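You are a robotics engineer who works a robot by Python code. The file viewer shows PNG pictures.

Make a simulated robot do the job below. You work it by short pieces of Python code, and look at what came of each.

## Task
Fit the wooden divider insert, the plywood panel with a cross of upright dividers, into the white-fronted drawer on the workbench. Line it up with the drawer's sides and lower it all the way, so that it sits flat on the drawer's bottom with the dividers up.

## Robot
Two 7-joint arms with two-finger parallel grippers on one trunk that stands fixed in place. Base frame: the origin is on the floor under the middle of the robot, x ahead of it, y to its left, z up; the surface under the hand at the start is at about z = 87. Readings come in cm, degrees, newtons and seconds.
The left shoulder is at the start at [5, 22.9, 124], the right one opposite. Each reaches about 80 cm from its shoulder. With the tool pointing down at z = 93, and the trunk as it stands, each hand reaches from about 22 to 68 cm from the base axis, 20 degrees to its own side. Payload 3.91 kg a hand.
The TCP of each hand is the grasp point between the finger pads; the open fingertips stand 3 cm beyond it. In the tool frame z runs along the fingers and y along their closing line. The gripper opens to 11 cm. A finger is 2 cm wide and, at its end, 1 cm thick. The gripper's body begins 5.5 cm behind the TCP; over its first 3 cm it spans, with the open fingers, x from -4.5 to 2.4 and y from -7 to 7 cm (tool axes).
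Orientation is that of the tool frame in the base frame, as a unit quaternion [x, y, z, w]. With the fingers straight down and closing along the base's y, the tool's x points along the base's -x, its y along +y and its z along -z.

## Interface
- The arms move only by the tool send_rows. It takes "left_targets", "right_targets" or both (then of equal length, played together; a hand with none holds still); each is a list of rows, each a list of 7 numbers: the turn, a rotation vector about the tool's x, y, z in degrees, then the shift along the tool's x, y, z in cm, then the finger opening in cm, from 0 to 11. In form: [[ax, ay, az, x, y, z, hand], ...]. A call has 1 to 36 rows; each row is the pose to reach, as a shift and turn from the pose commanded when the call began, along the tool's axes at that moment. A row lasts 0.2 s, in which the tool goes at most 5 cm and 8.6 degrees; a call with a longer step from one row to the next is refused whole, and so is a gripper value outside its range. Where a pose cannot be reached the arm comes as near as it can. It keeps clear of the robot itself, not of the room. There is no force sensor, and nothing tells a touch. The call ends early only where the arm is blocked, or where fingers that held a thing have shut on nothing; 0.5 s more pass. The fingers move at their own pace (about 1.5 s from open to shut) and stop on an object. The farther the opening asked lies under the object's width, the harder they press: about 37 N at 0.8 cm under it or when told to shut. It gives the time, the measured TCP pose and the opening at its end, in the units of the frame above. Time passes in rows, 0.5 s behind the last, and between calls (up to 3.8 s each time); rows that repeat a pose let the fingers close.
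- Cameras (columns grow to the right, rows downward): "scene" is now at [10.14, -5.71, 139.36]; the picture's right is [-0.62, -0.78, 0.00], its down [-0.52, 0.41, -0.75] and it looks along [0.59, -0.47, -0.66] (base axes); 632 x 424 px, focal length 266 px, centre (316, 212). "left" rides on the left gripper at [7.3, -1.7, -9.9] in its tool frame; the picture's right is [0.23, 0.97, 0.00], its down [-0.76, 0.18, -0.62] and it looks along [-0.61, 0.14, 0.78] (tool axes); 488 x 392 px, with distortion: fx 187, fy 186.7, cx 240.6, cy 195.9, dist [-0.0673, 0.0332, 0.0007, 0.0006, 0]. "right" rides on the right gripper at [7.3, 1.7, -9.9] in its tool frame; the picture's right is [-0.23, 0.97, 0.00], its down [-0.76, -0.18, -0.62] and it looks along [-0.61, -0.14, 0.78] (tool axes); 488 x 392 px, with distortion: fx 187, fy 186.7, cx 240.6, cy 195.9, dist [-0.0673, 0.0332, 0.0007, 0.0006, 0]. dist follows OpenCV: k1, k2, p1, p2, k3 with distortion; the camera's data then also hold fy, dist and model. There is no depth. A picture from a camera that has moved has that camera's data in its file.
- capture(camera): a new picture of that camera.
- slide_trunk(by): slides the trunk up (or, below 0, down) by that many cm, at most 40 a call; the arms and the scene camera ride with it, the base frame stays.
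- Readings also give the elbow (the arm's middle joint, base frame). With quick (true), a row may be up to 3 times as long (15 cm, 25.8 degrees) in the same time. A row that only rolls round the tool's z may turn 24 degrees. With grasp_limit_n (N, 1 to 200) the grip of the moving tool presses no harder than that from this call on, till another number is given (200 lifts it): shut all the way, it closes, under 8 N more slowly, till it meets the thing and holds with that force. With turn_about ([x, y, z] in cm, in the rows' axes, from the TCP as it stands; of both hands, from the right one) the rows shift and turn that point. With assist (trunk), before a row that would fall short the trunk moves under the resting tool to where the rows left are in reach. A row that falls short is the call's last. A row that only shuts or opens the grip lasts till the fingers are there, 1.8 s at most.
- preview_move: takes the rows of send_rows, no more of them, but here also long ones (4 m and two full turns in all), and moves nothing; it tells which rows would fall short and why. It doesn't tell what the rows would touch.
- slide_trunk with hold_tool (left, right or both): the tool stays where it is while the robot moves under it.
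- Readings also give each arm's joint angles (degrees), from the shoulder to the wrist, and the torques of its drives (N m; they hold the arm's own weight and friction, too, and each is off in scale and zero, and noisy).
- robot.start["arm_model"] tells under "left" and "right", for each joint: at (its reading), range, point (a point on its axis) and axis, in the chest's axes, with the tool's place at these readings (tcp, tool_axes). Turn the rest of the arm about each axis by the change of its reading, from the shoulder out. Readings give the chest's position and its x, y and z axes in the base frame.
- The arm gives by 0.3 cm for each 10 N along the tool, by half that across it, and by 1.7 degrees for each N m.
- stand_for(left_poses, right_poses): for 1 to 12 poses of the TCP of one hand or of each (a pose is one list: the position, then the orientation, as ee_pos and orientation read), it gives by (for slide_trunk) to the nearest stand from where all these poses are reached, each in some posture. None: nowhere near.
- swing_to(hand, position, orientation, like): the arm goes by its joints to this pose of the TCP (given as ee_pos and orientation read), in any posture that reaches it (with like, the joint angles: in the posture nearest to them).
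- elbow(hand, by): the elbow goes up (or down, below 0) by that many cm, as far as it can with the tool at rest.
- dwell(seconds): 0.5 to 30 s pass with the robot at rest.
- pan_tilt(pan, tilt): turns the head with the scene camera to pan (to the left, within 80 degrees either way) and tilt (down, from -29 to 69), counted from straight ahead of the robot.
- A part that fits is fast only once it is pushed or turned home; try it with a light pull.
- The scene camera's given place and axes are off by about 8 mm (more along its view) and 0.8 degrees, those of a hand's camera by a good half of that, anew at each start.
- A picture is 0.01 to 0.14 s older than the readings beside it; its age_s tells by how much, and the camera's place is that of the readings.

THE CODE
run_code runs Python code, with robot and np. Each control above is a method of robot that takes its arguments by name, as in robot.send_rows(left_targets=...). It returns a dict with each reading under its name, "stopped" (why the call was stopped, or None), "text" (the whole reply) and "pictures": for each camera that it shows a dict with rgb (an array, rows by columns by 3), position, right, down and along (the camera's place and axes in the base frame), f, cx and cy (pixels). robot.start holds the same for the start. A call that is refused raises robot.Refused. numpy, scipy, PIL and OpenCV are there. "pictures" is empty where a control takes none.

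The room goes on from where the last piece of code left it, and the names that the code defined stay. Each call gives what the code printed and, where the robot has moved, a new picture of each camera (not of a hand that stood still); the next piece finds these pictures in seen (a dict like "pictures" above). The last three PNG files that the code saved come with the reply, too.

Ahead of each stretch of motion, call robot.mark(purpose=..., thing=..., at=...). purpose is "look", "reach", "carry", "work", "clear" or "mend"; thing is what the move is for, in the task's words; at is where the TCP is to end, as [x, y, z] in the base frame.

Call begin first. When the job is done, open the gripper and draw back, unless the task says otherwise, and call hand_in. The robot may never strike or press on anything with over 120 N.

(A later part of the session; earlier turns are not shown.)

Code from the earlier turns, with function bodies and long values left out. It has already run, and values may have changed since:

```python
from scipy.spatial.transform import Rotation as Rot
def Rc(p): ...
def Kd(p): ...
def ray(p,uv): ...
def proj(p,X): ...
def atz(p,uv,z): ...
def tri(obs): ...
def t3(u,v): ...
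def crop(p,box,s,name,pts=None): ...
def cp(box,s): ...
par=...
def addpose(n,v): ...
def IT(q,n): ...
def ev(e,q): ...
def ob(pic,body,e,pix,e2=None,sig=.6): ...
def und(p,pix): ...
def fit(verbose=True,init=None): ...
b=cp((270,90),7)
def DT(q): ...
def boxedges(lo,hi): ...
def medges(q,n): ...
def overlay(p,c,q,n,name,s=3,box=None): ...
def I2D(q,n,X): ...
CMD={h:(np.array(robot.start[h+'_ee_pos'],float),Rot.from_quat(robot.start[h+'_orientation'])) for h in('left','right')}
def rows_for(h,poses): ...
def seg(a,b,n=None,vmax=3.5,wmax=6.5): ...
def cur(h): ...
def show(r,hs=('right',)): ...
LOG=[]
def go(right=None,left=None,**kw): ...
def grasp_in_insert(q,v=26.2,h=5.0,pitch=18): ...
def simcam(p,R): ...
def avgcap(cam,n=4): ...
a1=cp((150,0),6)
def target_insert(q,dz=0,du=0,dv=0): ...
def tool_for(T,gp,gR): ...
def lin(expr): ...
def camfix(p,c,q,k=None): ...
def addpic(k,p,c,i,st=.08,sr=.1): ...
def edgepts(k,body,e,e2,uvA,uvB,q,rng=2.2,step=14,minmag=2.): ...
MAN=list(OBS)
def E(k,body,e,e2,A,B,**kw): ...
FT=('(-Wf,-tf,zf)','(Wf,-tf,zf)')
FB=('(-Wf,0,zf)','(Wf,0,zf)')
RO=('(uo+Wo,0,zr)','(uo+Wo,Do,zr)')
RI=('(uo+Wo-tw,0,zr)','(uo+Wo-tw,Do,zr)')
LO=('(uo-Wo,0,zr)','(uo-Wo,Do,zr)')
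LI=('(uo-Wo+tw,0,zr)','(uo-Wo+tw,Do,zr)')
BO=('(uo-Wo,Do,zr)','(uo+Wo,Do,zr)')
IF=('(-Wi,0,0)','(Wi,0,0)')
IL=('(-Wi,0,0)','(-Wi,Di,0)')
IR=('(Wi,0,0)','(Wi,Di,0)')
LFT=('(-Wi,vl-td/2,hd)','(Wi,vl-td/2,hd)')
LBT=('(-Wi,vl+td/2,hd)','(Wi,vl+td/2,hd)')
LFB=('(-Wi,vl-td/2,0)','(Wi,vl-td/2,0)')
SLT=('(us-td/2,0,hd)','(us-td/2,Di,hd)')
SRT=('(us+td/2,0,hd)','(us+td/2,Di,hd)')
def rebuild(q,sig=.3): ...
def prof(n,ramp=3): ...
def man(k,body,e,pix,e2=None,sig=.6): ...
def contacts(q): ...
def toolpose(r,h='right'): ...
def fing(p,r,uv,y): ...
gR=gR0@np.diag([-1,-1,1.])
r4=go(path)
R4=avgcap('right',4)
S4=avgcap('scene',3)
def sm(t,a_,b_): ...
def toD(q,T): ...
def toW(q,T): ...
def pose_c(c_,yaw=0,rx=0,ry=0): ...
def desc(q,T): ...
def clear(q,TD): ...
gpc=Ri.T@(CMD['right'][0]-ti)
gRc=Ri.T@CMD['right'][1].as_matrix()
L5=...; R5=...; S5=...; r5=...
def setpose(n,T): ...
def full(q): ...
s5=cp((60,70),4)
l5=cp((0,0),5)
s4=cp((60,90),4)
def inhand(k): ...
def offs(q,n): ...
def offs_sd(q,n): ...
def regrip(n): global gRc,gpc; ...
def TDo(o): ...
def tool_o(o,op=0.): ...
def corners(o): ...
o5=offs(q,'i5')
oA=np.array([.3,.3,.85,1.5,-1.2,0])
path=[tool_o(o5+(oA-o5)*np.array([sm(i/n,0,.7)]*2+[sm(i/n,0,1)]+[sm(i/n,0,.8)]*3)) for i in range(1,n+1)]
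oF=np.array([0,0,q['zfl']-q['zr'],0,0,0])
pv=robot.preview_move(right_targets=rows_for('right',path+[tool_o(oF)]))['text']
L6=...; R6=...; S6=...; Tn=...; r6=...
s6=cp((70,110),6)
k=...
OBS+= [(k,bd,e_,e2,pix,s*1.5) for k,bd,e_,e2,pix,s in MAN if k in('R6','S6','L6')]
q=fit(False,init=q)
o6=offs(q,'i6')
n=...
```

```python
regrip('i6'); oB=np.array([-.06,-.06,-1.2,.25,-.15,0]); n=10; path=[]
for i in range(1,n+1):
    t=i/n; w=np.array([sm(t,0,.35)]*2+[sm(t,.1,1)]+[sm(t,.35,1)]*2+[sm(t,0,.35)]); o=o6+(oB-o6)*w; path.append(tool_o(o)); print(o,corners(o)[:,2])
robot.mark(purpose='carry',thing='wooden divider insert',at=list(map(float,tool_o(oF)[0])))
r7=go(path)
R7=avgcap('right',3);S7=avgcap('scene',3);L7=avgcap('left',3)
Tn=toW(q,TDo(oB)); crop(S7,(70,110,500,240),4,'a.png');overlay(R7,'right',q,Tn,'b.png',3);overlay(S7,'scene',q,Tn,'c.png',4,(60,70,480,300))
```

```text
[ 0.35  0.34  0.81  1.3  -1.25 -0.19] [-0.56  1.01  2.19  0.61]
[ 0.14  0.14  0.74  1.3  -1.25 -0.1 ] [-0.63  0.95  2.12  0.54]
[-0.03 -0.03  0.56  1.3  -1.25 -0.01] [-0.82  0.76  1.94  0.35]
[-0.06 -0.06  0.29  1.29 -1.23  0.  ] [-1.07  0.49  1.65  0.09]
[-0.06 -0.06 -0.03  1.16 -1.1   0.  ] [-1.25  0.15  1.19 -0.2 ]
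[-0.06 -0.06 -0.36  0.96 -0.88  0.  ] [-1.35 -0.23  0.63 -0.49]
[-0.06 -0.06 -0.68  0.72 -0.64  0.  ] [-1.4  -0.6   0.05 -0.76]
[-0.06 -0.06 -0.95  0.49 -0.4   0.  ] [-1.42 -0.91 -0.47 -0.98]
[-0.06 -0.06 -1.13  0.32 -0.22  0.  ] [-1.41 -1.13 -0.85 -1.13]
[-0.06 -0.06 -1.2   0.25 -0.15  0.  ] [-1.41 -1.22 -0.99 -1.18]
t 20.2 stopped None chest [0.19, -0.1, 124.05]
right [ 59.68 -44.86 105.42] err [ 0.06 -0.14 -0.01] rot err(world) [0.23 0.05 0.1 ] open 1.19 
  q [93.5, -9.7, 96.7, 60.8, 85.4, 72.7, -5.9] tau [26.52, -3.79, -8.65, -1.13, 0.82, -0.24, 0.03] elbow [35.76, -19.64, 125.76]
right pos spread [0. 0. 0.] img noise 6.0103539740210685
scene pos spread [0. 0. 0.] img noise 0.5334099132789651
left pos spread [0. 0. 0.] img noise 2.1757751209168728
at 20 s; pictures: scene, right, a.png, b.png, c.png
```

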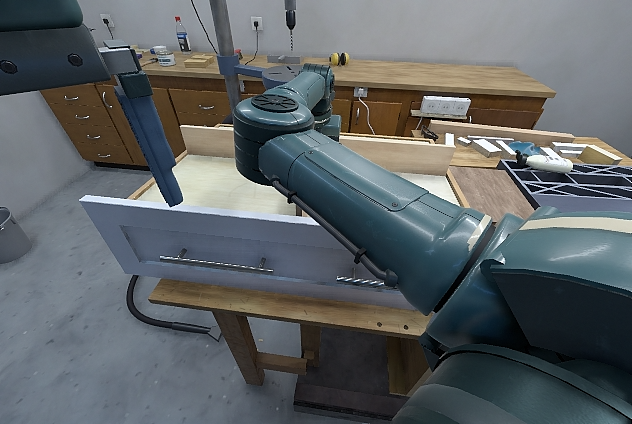

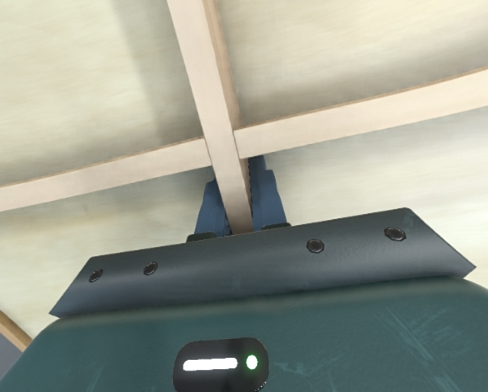

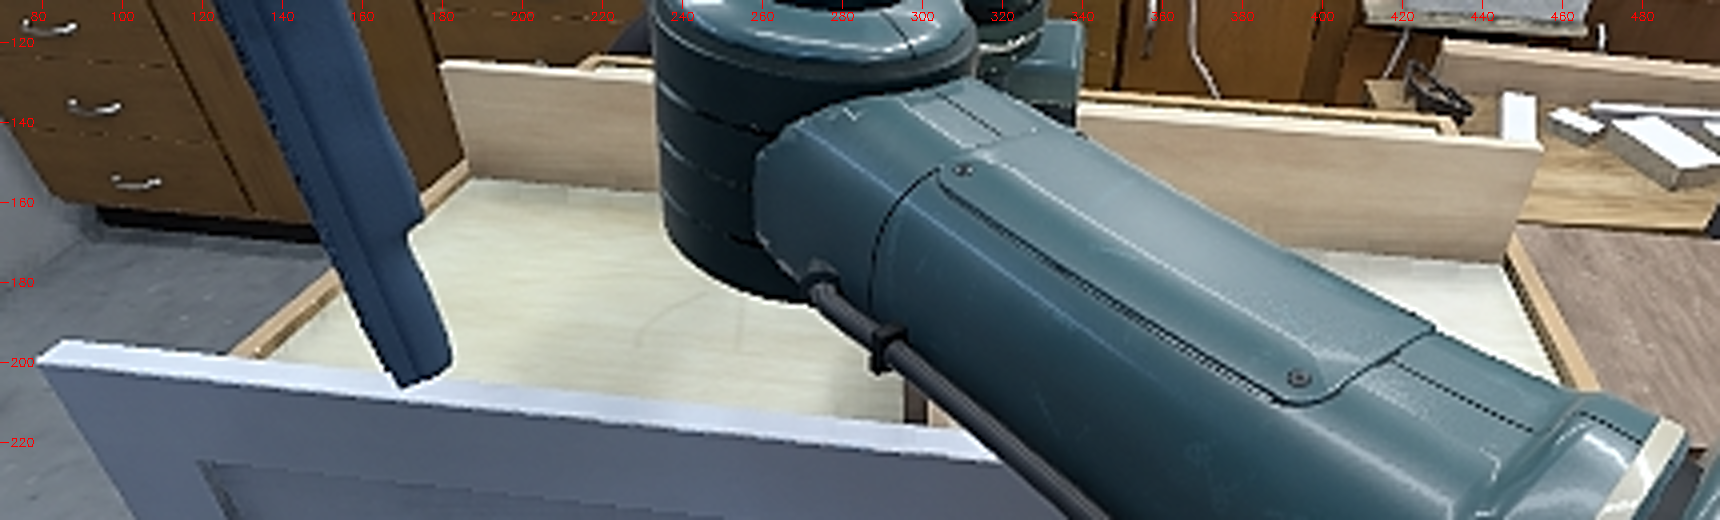

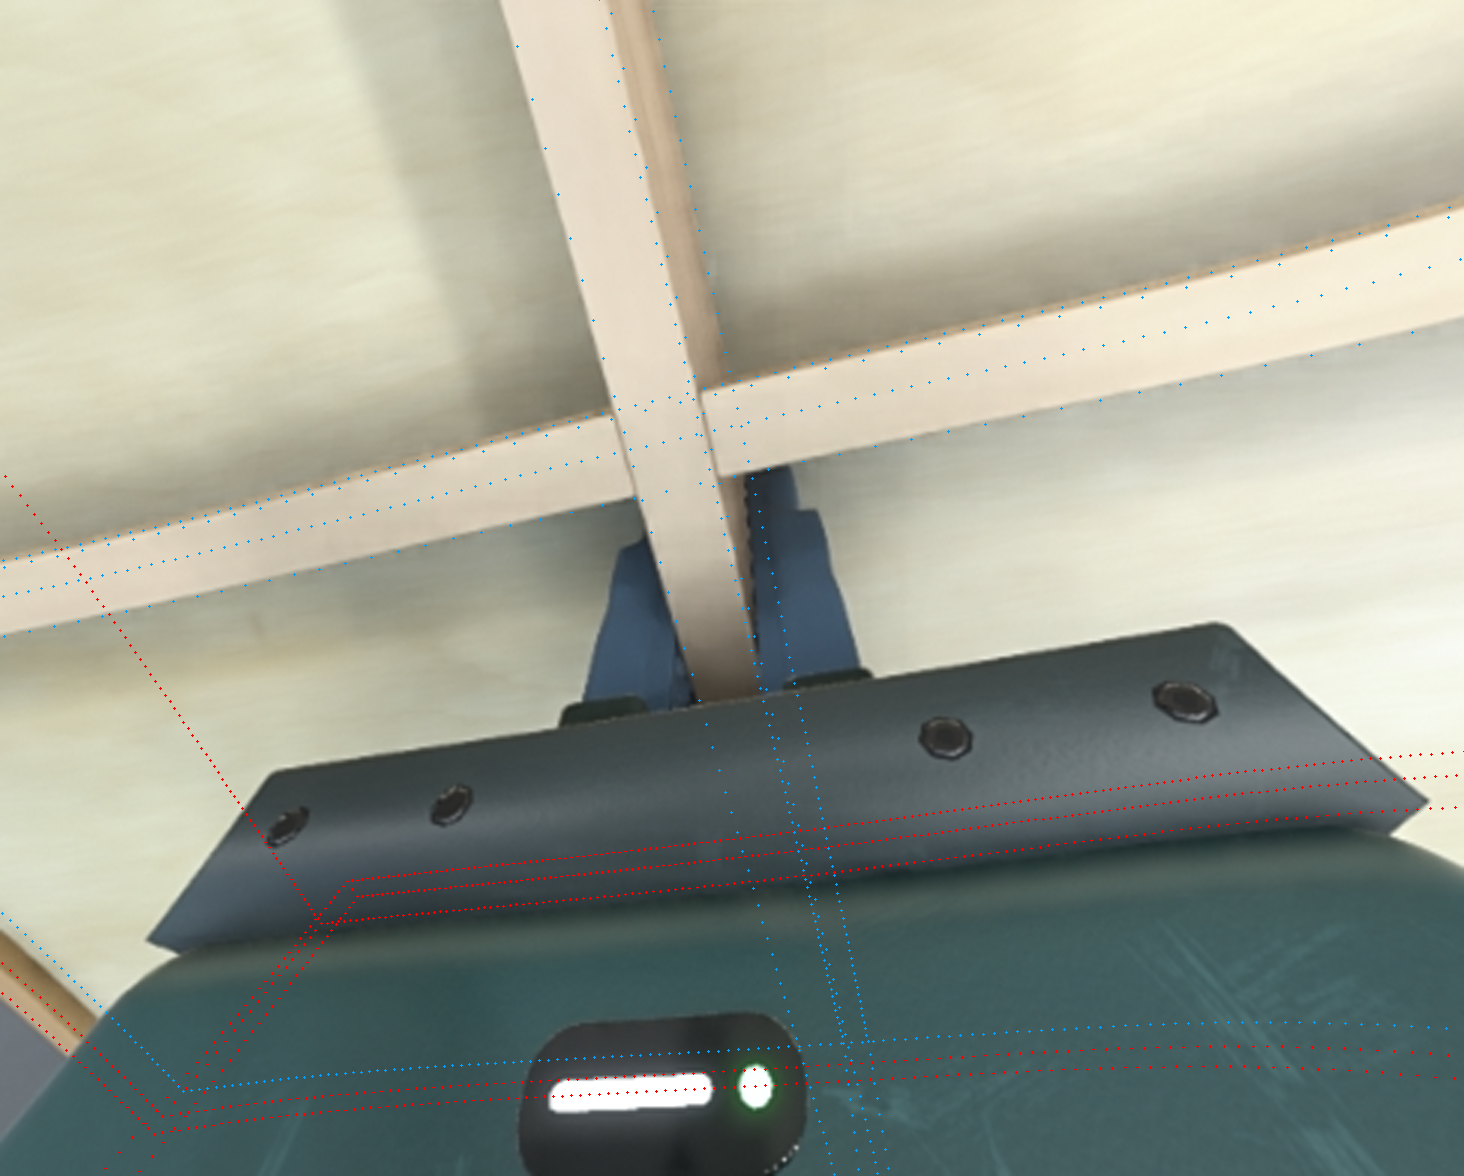

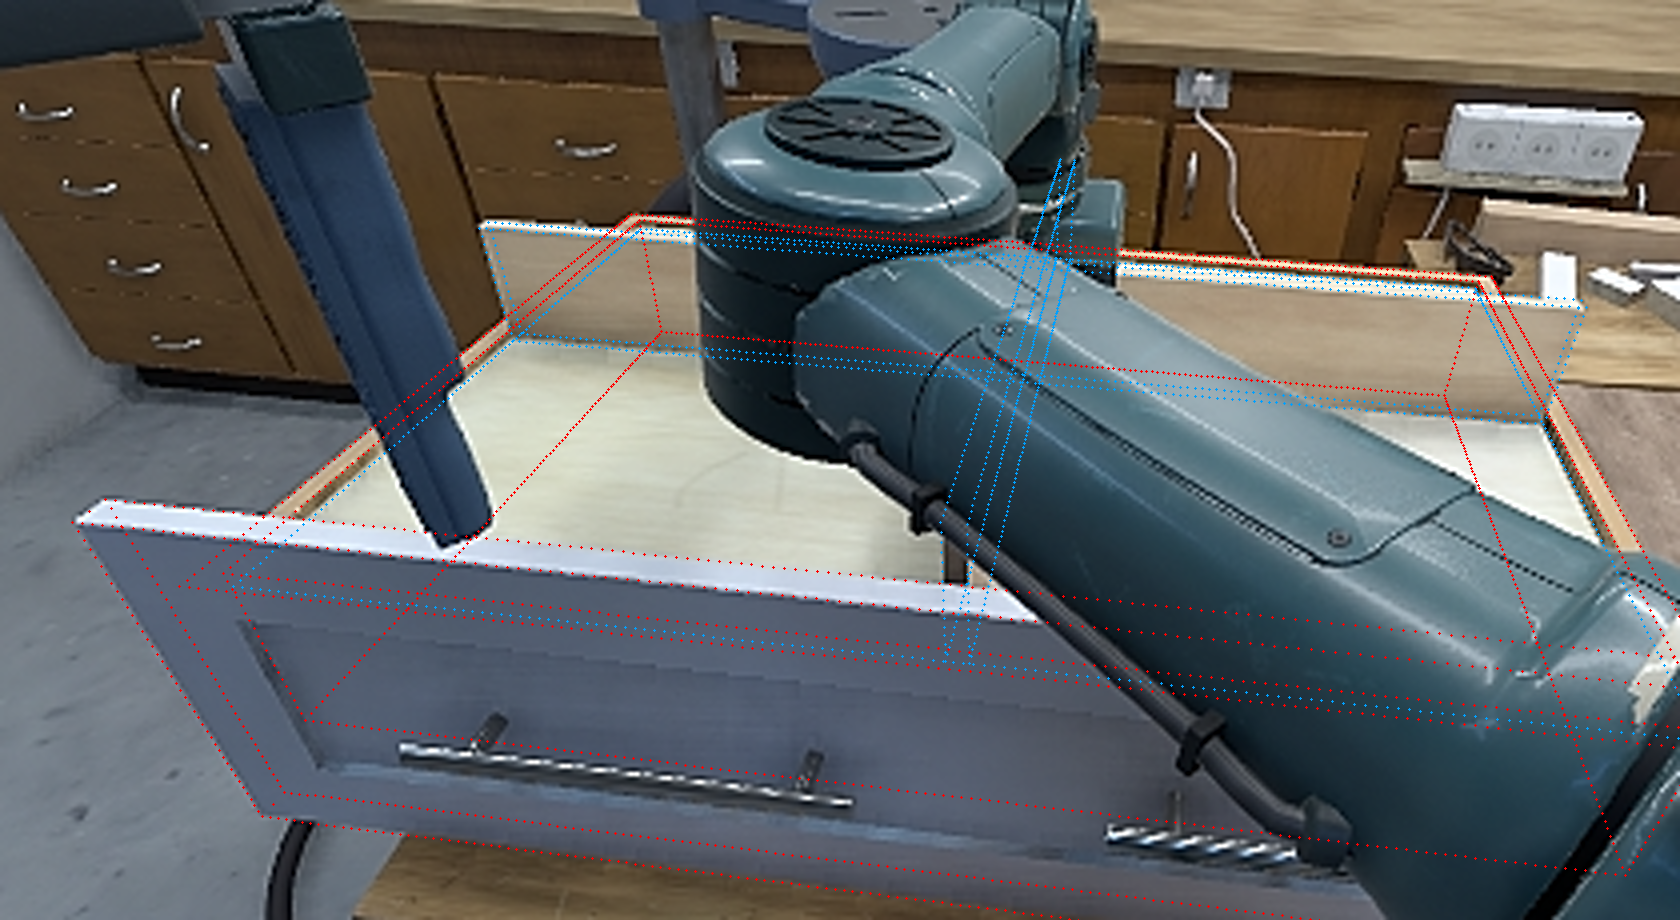

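```python
setpose('i7',Tn);addpic('R7',R7,'right','i7');addpic('S7',S7,'scene','i7')
inhand('R7'); E('R7','D',*LO,t3(4,994),t3(58,1048),rng=3); s7=cp((70,110),4); k='S7'
man(k,'I','(-Wi,vl-td/2,0)',s7(472,177));man(k,'I','(-Wi,vl-td/2,hd)',s7(440,68));man(k,'I','(Wi,vl-td/2,0)',s7(1501,264));man(k,'I','(Wi,vl-td/2,hd)',s7(1543,150))
E(k,'D',*FT,s5(90,523),s5(420,555));E(k,'D',*FT,s5(500,563),s5(1020,619));E(k,'D',*FB,s5(115,500),s5(260,514));E(k,'D',*FB,s5(500,537),s5(930,582));E(k,'D','(-Wf,-tf,zf)','(-Wf,0,zf)',s5(82,516),s5(99,503))
E(k,'D',*LO,s6(350,525),s6(490,410));E(k,'D',*LO,s6(640,287),s6(690,246));E(k,'D',*RO,s7(1525,250),s7(1592,380));E(k,'D',*RI,s7(1515,262),s7(1575,380));E(k,'D',*BO,s7(1090,90),s7(1350,108))
E(k,'I',*IL,s7(275,352),s7(335,298));E(k,'I',*IL,s7(432,212),s7(465,183));E(k,'I',*IR,s7(1506,274),s7(1556,378))
E(k,'I',*LFB,s7(490,178),s7(645,190));E(k,'I',*LFB,s7(1310,248),s7(1490,263));E(k,'I','(-Wi,vl-td/2,0)','(-Wi,vl-td/2,hd)',s7(443,80),s7(464,150));E(k,'I',*LBT,s7(455,61),s7(570,68))
RF=('(uo+Wo-tw,0,zfl)','(uo+Wo-tw,Do,zfl)')
E('S0','D',*RF,b(1152,802),b(1210,965),rng=3,minmag=1);E('R1','D',*RF,a1(408,30),a1(352,450),minmag=1)
q=full(q); OBS+= [(k,bd,e_,e2,pix,s*1.5) for k,bd,e_,e2,pix,s in MAN if k in('R7','S7')]
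q=fit(False,init=q); rebuild(q); q=fit(False,init=q)
print('gap u',lin('2*(Wo-tw-Wi)'),'gap v',lin('Do-2*tw-Di'),'depth',lin('zr-zfl'))
print(offs(q,'i6'));o7=offs(q,'i7');print(o7,offs_sd(q,'i7'));cen=np.array([0,q['Di']/2,-q['tp']]);print(corners(o7))
def jac(r,h='right'):
    m=robot.start['arm_model'][h]; R=np.eye(3);t=np.zeros(3);ax=[];pt=[]
    for a_,p_,d_ in zip(np.array(m['axis']),np.array(m['point']),np.array(r[h+'_joint angles'])-m['at']):
        ax.append(R@a_);pt.append(R@p_+t);Q=Rot.from_rotvec(a_/np.linalg.norm(a_)*d_,degrees=True).as_matrix(); t=R@(p_-Q@p_)+t;R=R@Q
    tcp=R@m['tcp']+t; return np.array([np.r_[np.cross(a_,tcp-p_)/100,a_] for a_,p_ in zip(ax,pt)]),tcp+r['chest position']
def dwrench(r,r0):
    J,tcp=jac(r); w=-np.linalg.lstsq(J,np.array(r['right_joint torques'])-r0['right_joint torques'],rcond=None)[0]; Rd=DT(q)[0]; return Rd.T@w[:3],Rd.T@w[3:]
print(jac(r7)[1],dwrench(r7,r6),dwrench(r5,r4))
```

```text
gap u (0.20520535364005354, 0.10344205486309573) gap v (0.23976329200267799, 0.0964246698230996) depth (10.607488944149665, 0.1738704760057773)
[ 0.43  0.45  0.78  1.27 -1.24 -0.23]
[-0.13 -0.   -1.17  0.3   0.06 -0.02] [0.06 0.08 0.11 0.15 0.07 0.1 ]
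[[-0.04  0.13 -1.27]
 [ 0.24  0.1  -1.35]
 [ 0.22  0.14 -1.08]
 [-0.02  0.11 -1.  ]]
[ 59.74 -44.84 105.56] (array([ 0.35, 11.16,  3.38]), array([-1.56, -0.6 , -0.22])) (array([  1.69,   1.28, -20.09]), array([-0.13,  0.34,  0.26]))
at 20 s; pictures: none, as the robot has not moved
```

```python
regrip('i7'); oC=np.array([.02,.08,-8.8,0,0,0]); oF=np.array([0,0,q['zfl']-q['zr'],0,0,0]); n=12
path=[tool_o(o7+(oC-o7)*np.array([sm(i/n,0,.3)]*2+[s]+[sm(i/n,0,.3)]*3)) for i,s in zip(range(1,n+1),prof(n))]
robot.mark(purpose='carry',thing='wooden divider insert',at=list(map(float,tool_o(oF)[0])))
r8=go(path); print(dwrench(r8,r6))
R8=avgcap('right',3);S8=avgcap('scene',3)
Tn=toW(q,TDo(oC)); crop(S8,(70,110,500,240),4,'a.png');overlay(R8,'right',q,Tn,'b.png',2);overlay(S8,'scene',q,Tn,'c.png',4,(60,70,480,300))
```

```text
t 22.8 stopped None chest [0.16, -0.06, 124.04]
right [ 59.31 -44.66  97.55] err [ 0.06 -0.11 -0.26] rot err(world) [ 0.42  0.02 -0.03] open 1.19 
  q [86.4, -9.2, 99.7, 59.5, 89.2, 66.1, -5.9] tau [27.64, -1.4, -9.64, -1.36, 0.6, -0.87, 0.0] elbow [35.78, -19.83, 121.62]
(array([0.07, 1.02, 1.12]), array([-0.15, -0.51, -0.22]))
right pos spread [0. 0. 0.] img noise 3.5768137712039674
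scene pos spread [0. 0. 0.] img noise 0.5343735026927428
at 23 s; pictures: scene, right, a.png, b.png, c.png
```

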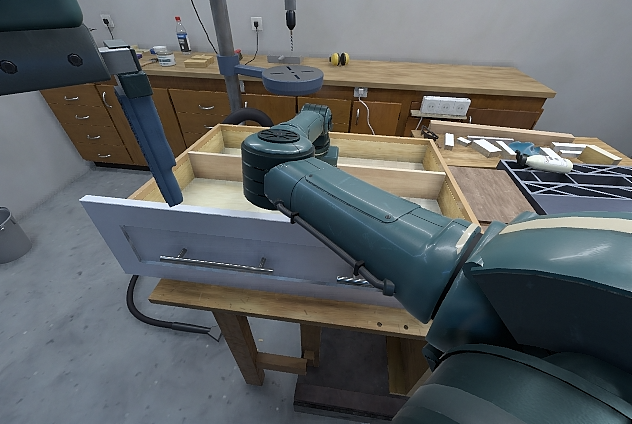

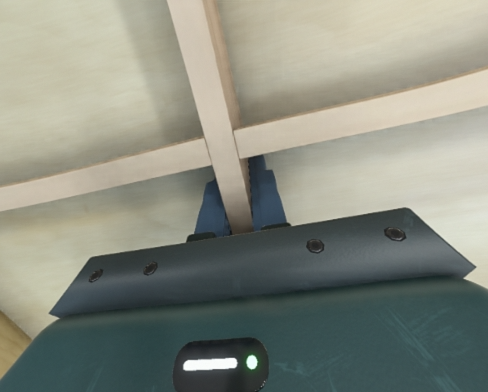

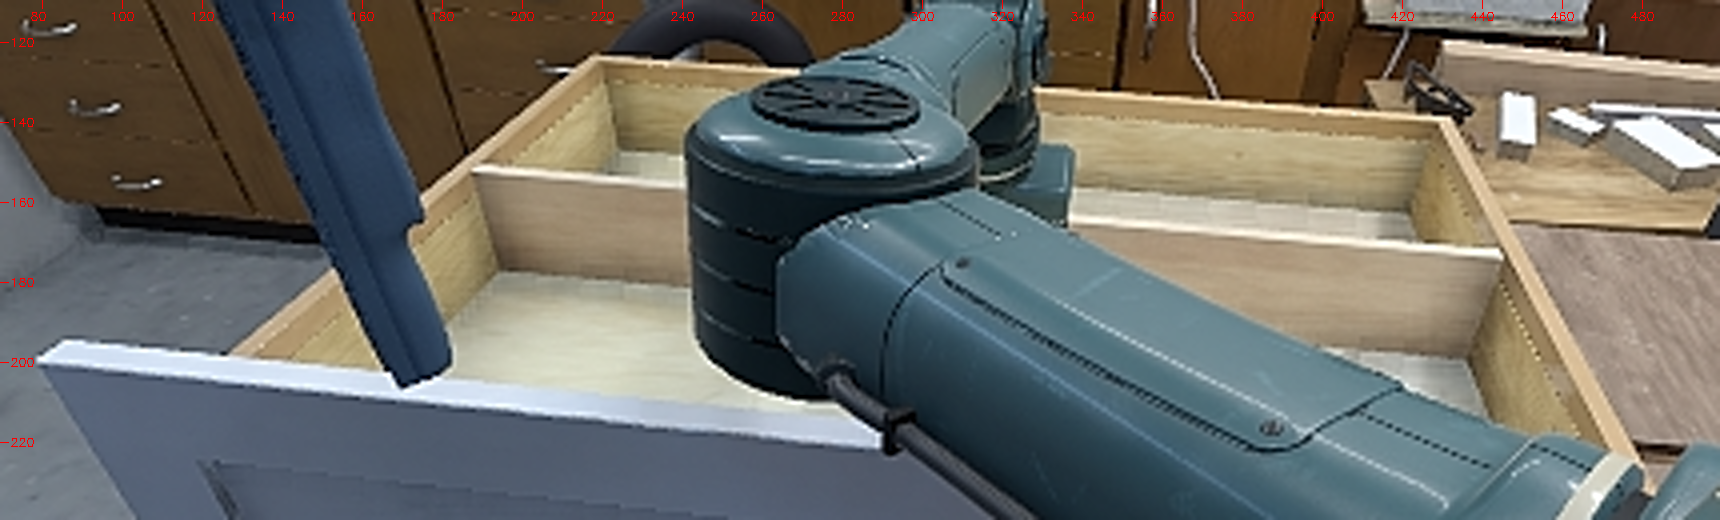

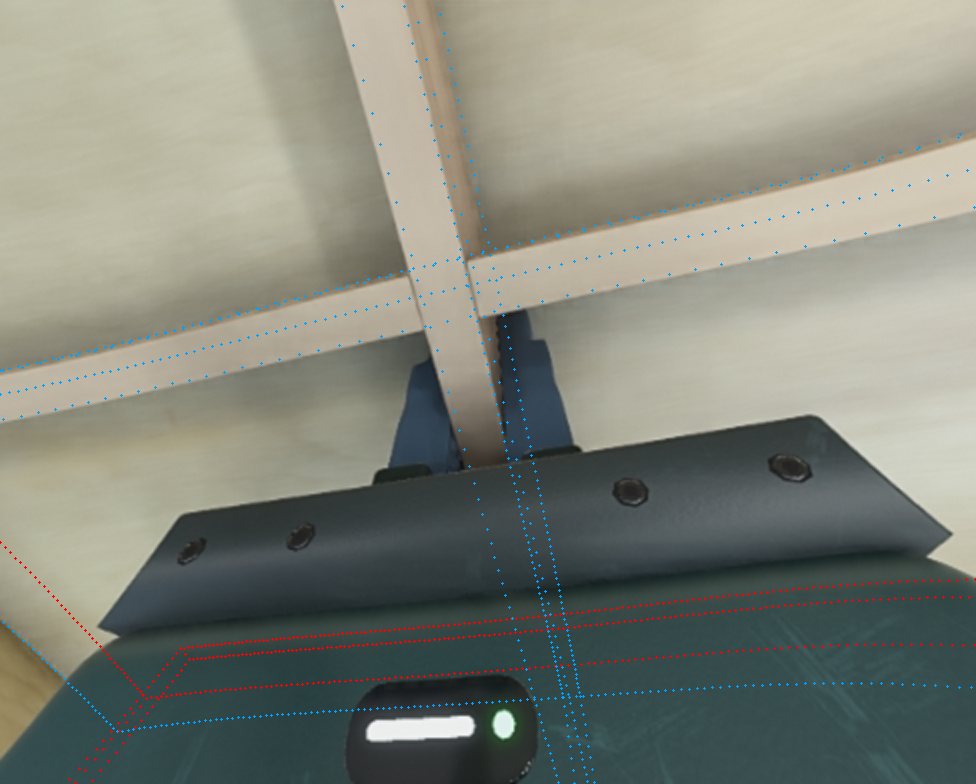

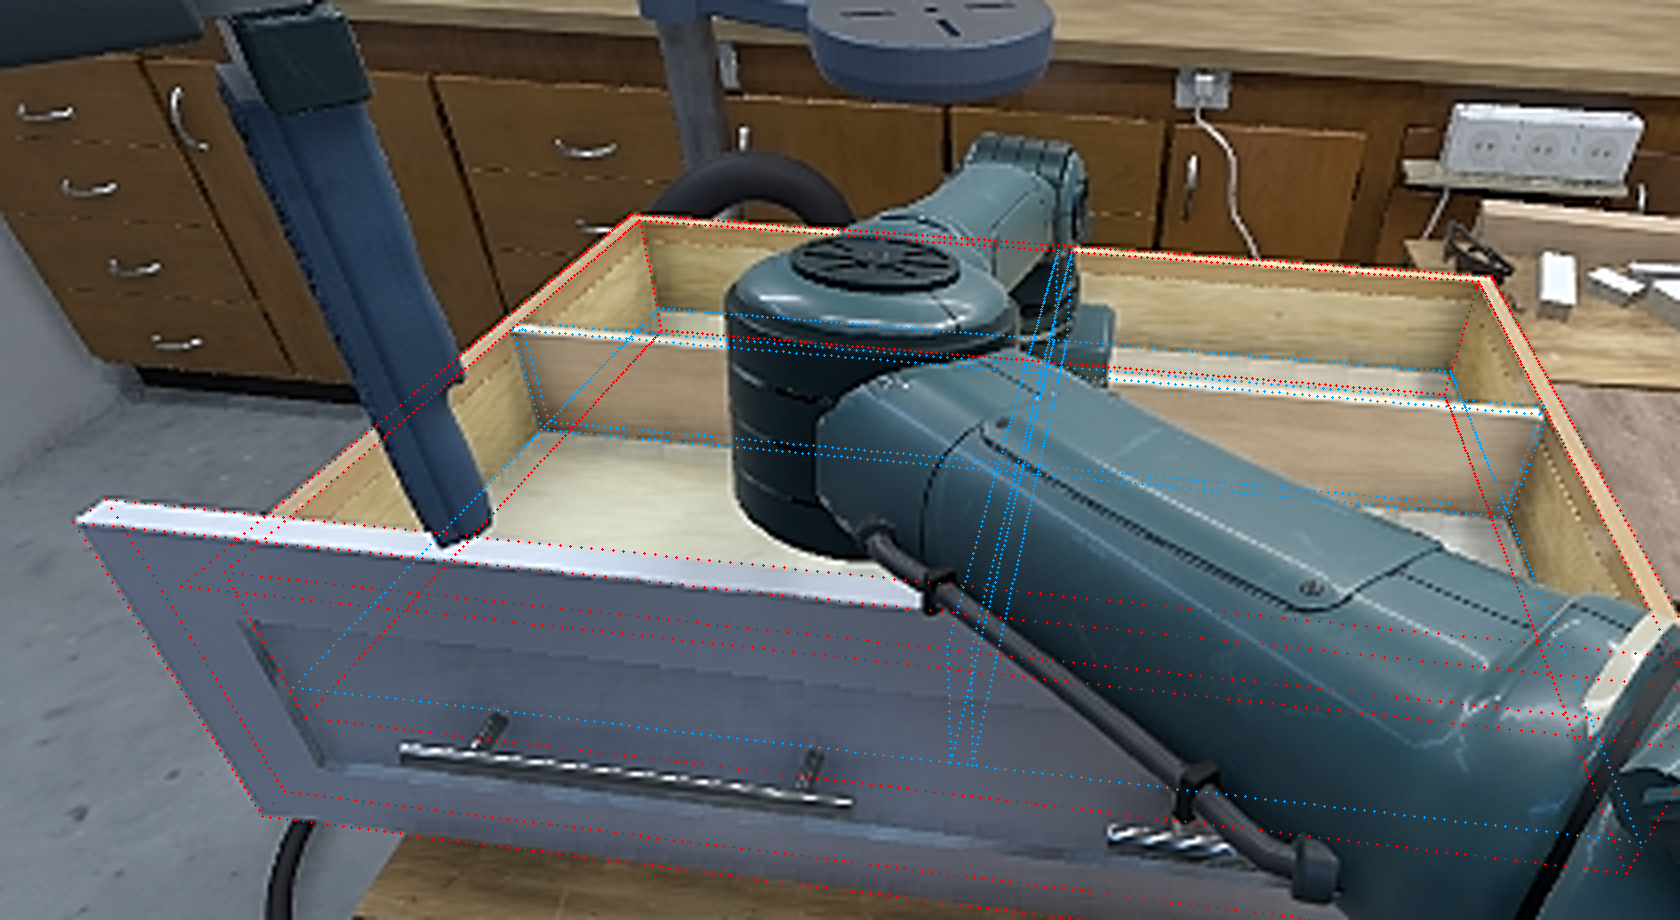

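```python
oD=np.array([.02,.08,-11.1,0,0,0])
robot.mark(purpose='carry',thing='wooden divider insert',at=list(map(float,tool_o(oD)[0])))
r9=go(seg(cur('right'),tool_o(oD),n=6)); print(dwrench(r9,r6))
def off_from_tool(r):
    Ri,ti=IT(q,'i6');p,Rt=toolpose(r6);p2,Rt2=toolpose(r);M=(Rt2*Rt.inv()).as_matrix();T=(M@Ri,p2+M@(ti-p));c_,e_=desc(q,T);return np.r_[c_-[q['uo'],q['Do']/2,q['zr']],e_],T
o9,T9=off_from_tool(r9);print(off_from_tool(r8)[0],o9)
R9=avgcap('right',3);S9=avgcap('scene',3)
overlay(R9,'right',q,T9,'b.png',2);overlay(S9,'scene',q,toW(q,TDo(oF)),'c.png',4,(60,70,480,300))
```

```text
t 24.2 stopped None chest [0.16, -0.1, 124.02]
right [ 59.2  -44.55  95.9 ] err [ 0.06 -0.11  0.38] rot err(world) [ 0.06 -0.2   0.07] open 1.19 
  q [84.8, -8.9, 100.3, 58.9, 90.0, 64.4, -5.7] tau [20.91, -1.3, -6.05, -0.9, 0.41, 0.09, 0.1] elbow [36.1, -19.82, 120.97]
(array([-0.37,  0.26, 12.56]), array([ 0.3 , -0.41, -0.08]))
[-0.03 -0.03 -8.99 -0.12  0.26  0.11] [ -0.02  -0.04 -10.65   0.29   0.16   0.2 ]
right pos spread [0. 0. 0.] img noise 11.399201933011192
scene pos spread [0. 0. 0.] img noise 0.5352151922457966
at 24 s; pictures: scene, right, b.png, c.png
```

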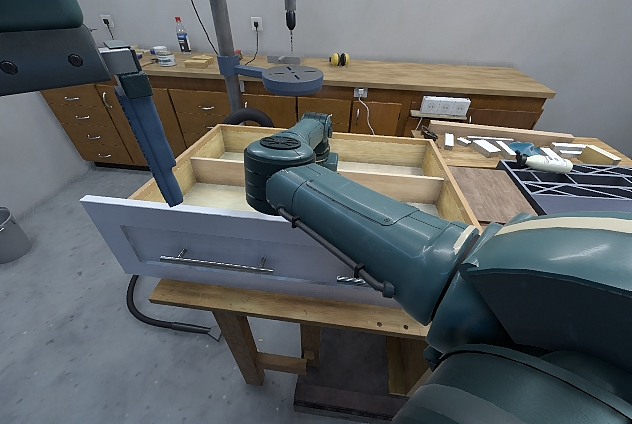

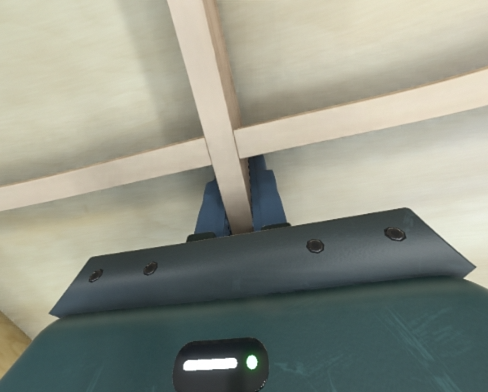

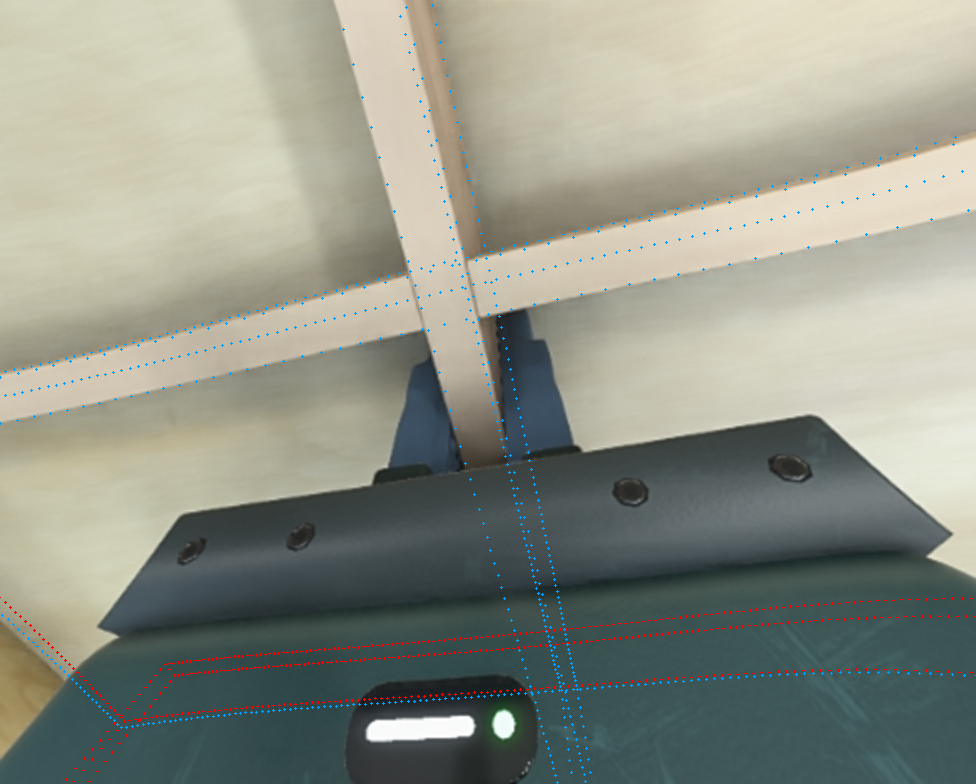

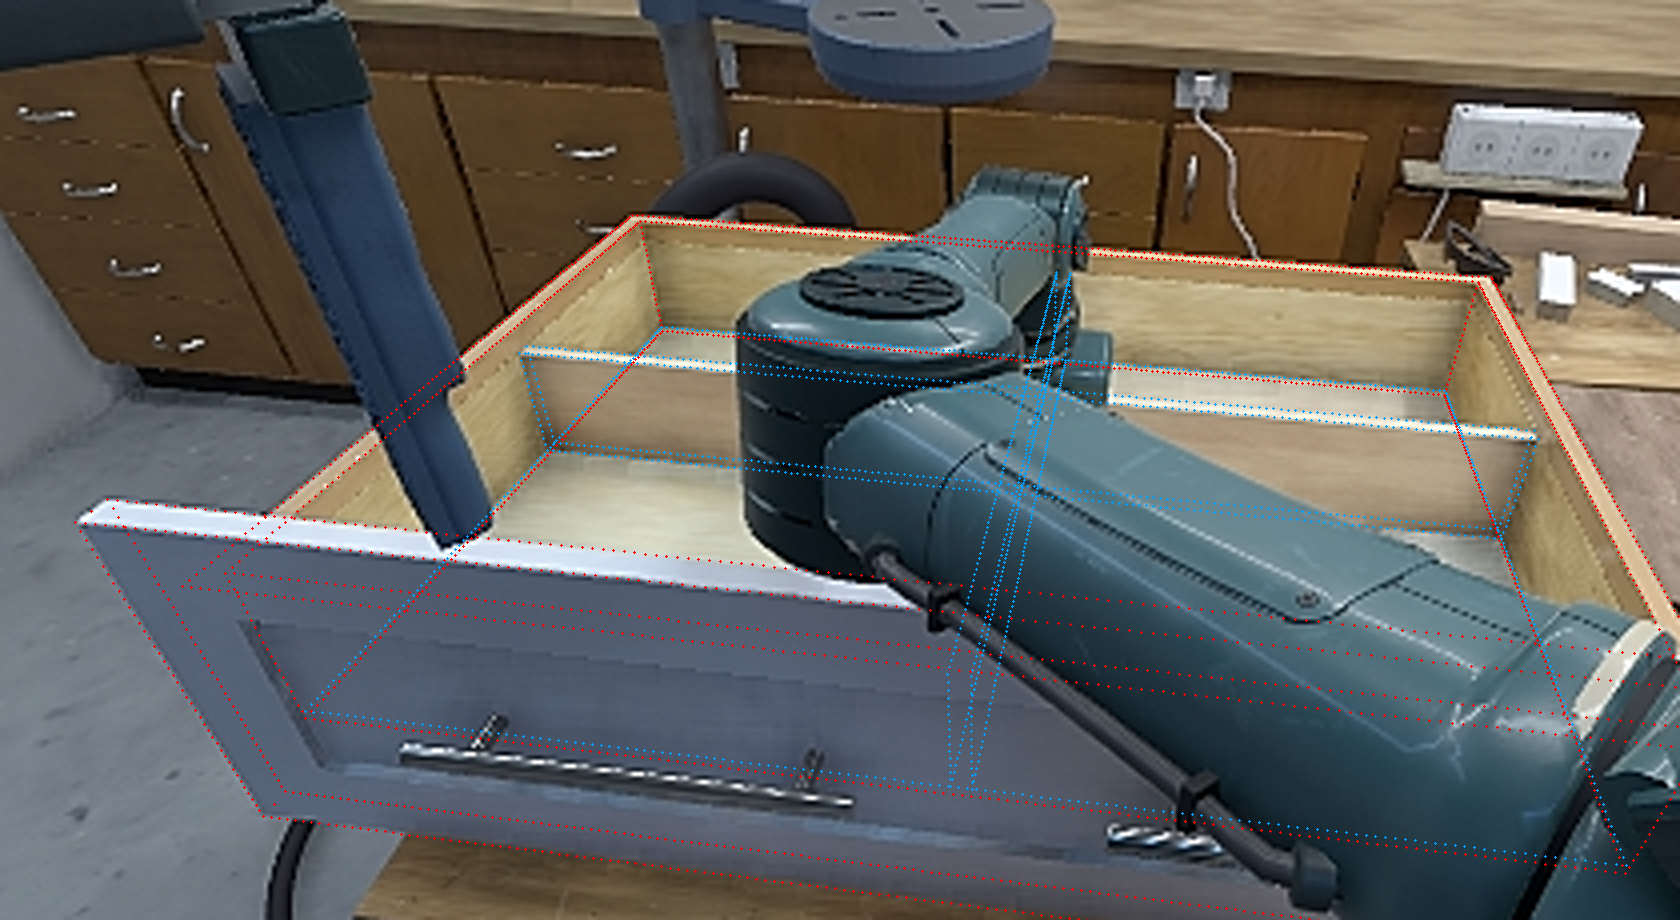

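```python
p0,R0_,_=cur('right'); pe=p0-R0_.apply([0,0,31]); print(pe)
path=[(p0,R0_,4.)]+seg((p0,R0_,4.),(pe,R0_,9.))
pv=robot.preview_move(right_targets=rows_for('right',path))['text'];print(pv)
if 'every row is in reach' in pv:
    robot.mark(purpose='clear',thing='wooden divider insert',at=list(map(float,pe)))
    r10=go(path)
    R10=avgcap('right',3);S10=avgcap('scene',3);Tf=toW(q,TDo(oF))
    overlay(R10,'right',q,Tf,'b.png',3);overlay(S10,'scene',q,Tf,'c.png',4,(60,70,480,300))
```

```text
[ 54.09 -39.34 125.67]
every row is in reach
t 28.8 stopped None chest [-0.05, -0.09, 124.15]
right [ 54.17 -39.39 125.34] err [ 0.08 -0.05 -0.33] rot err(world) [ 0.   -0.05  0.05] open 9.05 
  q [112.5, -20.0, 88.5, 71.0, 74.5, 91.9, -8.6] tau [15.58, -0.5, -4.92, -1.17, 0.07, -0.3, -0.01] elbow [32.53, -14.23, 135.78]
right pos spread [0. 0. 0.] img noise 3.5106412274563934
scene pos spread [0. 0. 0.] img noise 0.5336549218275108
at 29 s; pictures: scene, right, b.png, c.png
```

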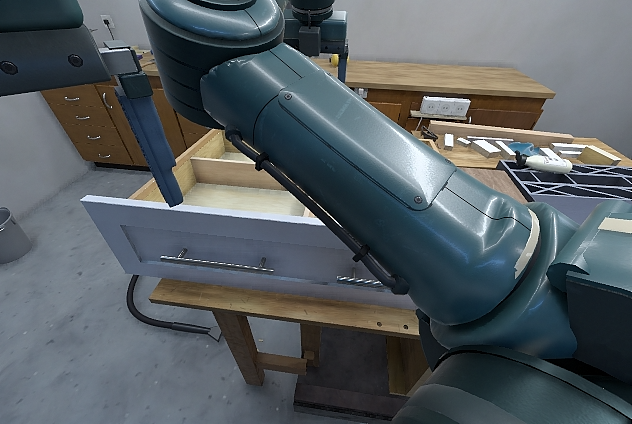

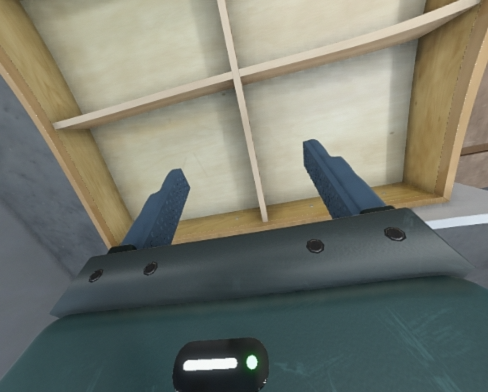

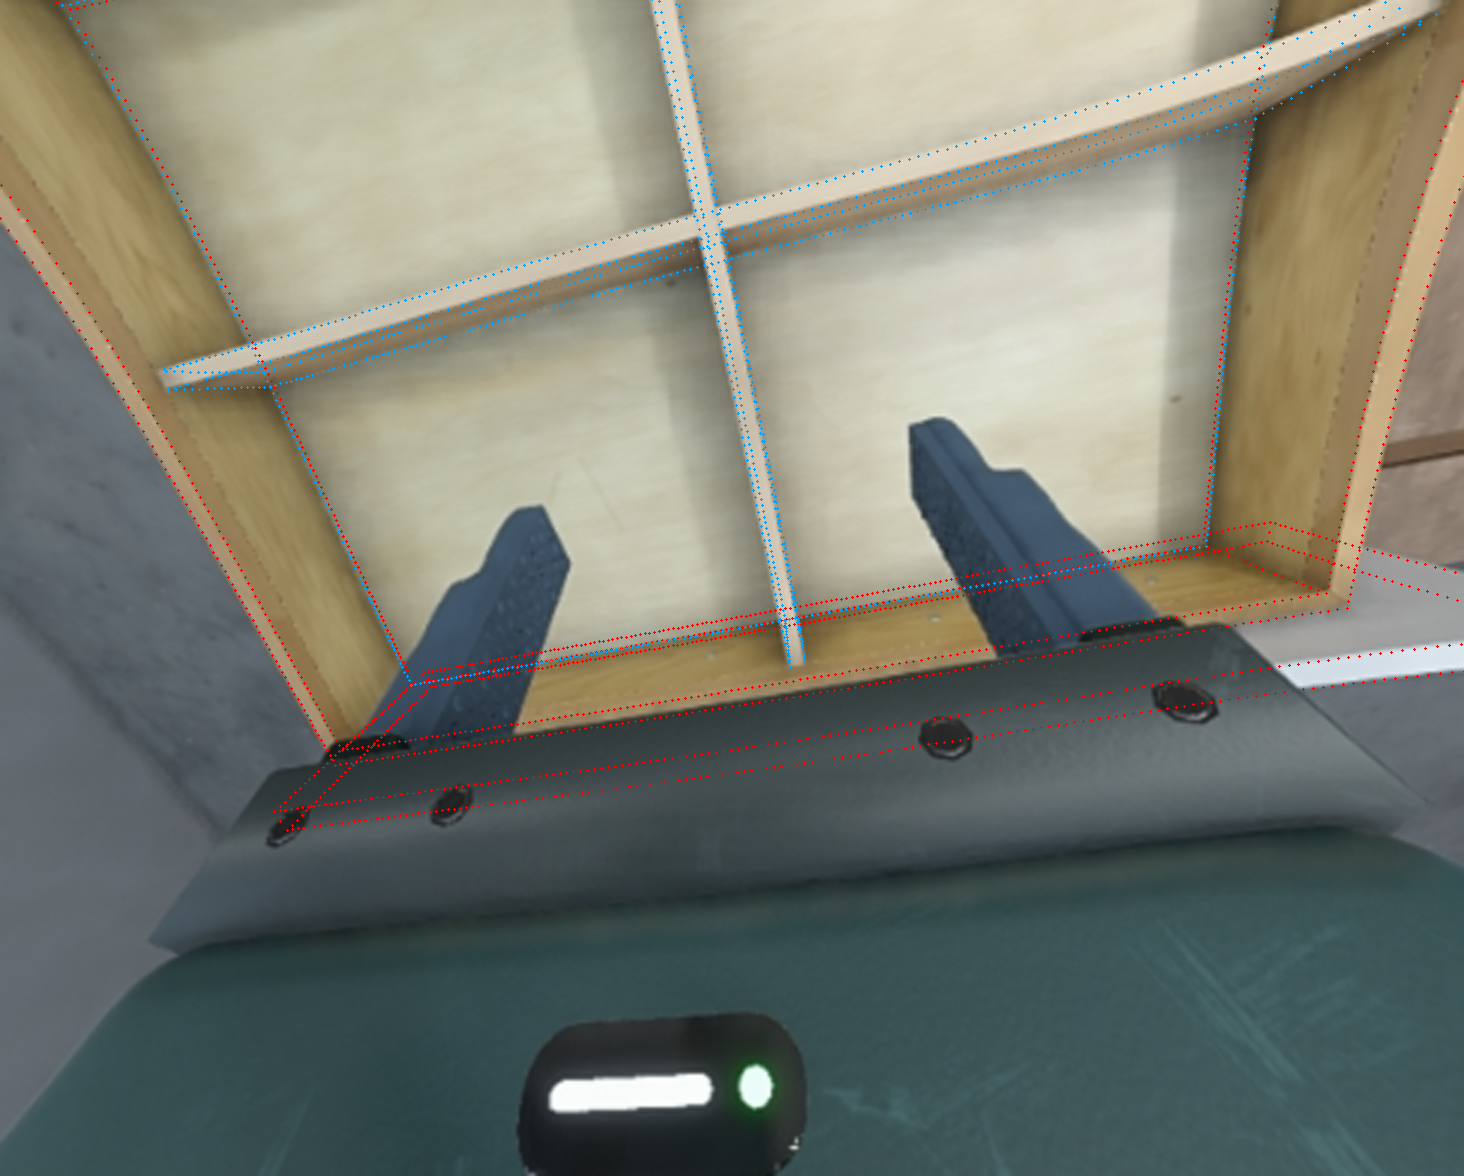

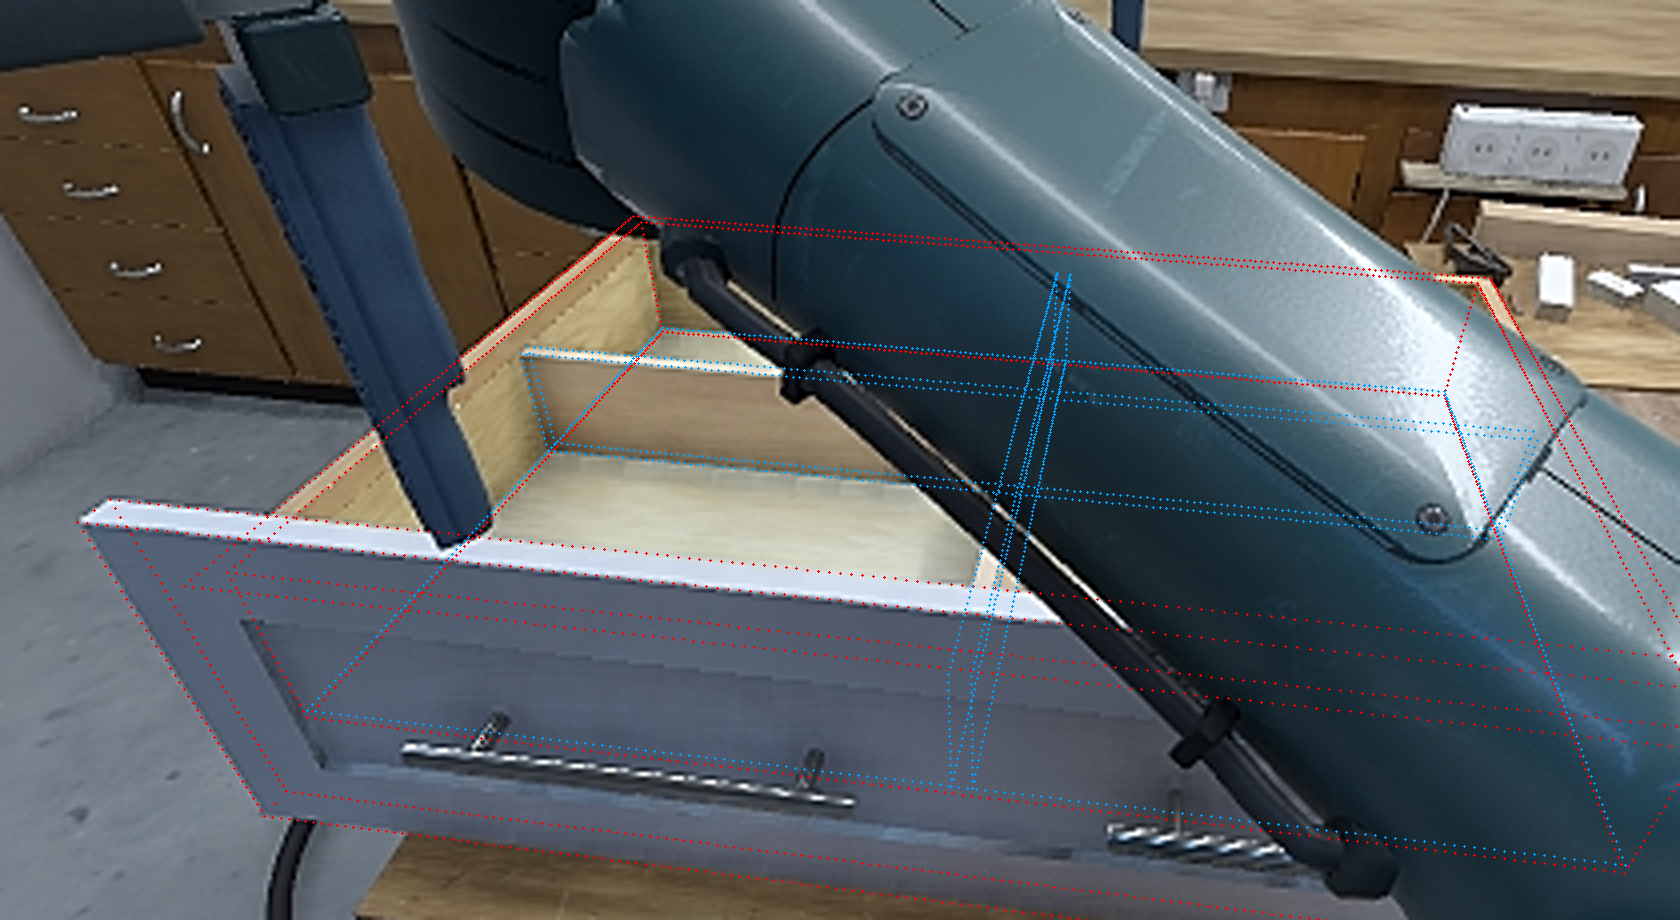

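```python
for r in LOG: print(r['t'],r['stopped'],r['left_ee_pos'],r['left_joint torques'])
```

```text
1.4 None [28.85, -1.26, 130.6] [10.93, 1.38, 4.88, -3.48, 0.05, -0.14, 0.02]
4.7 None [28.84, -1.25, 130.6] [10.34, 1.78, 4.53, -3.86, 0.05, -0.09, 0.02]
10.2 None [28.83, -1.25, 130.6] [10.59, 1.82, 4.68, -3.65, -0.02, -0.18, -0.07]
12.4 None [28.84, -1.25, 130.6] [10.61, 1.86, 4.91, -3.29, -0.04, -0.14, -0.01]
16.3 None [29.0, -1.31, 130.5] [10.35, 2.05, 4.97, -3.65, -0.02, -0.18, -0.01]
18.1 None [29.03, -1.35, 130.49] [10.44, 2.14, 4.95, -3.65, 0.0, -0.09, 0.0]
20.2 None [29.02, -1.41, 130.54] [10.53, 2.15, 4.92, -3.19, 0.04, -0.11, -0.05]
22.8 None [28.99, -1.37, 130.55] [10.57, 1.77, 4.83, -3.89, 0.02, -0.14, 0.0]
24.2 None [28.99, -1.34, 130.58] [10.11, 2.26, 4.79, -3.18, -0.04, -0.15, -0.06]
28.8 None [28.9, -1.23, 130.69] [10.44, 1.69, 4.7, -3.71, 0.07, -0.12, -0.02]
at 29 s; pictures: none, as the robot has not moved
```

Request:
hand_in()

```text
Handed in.
```

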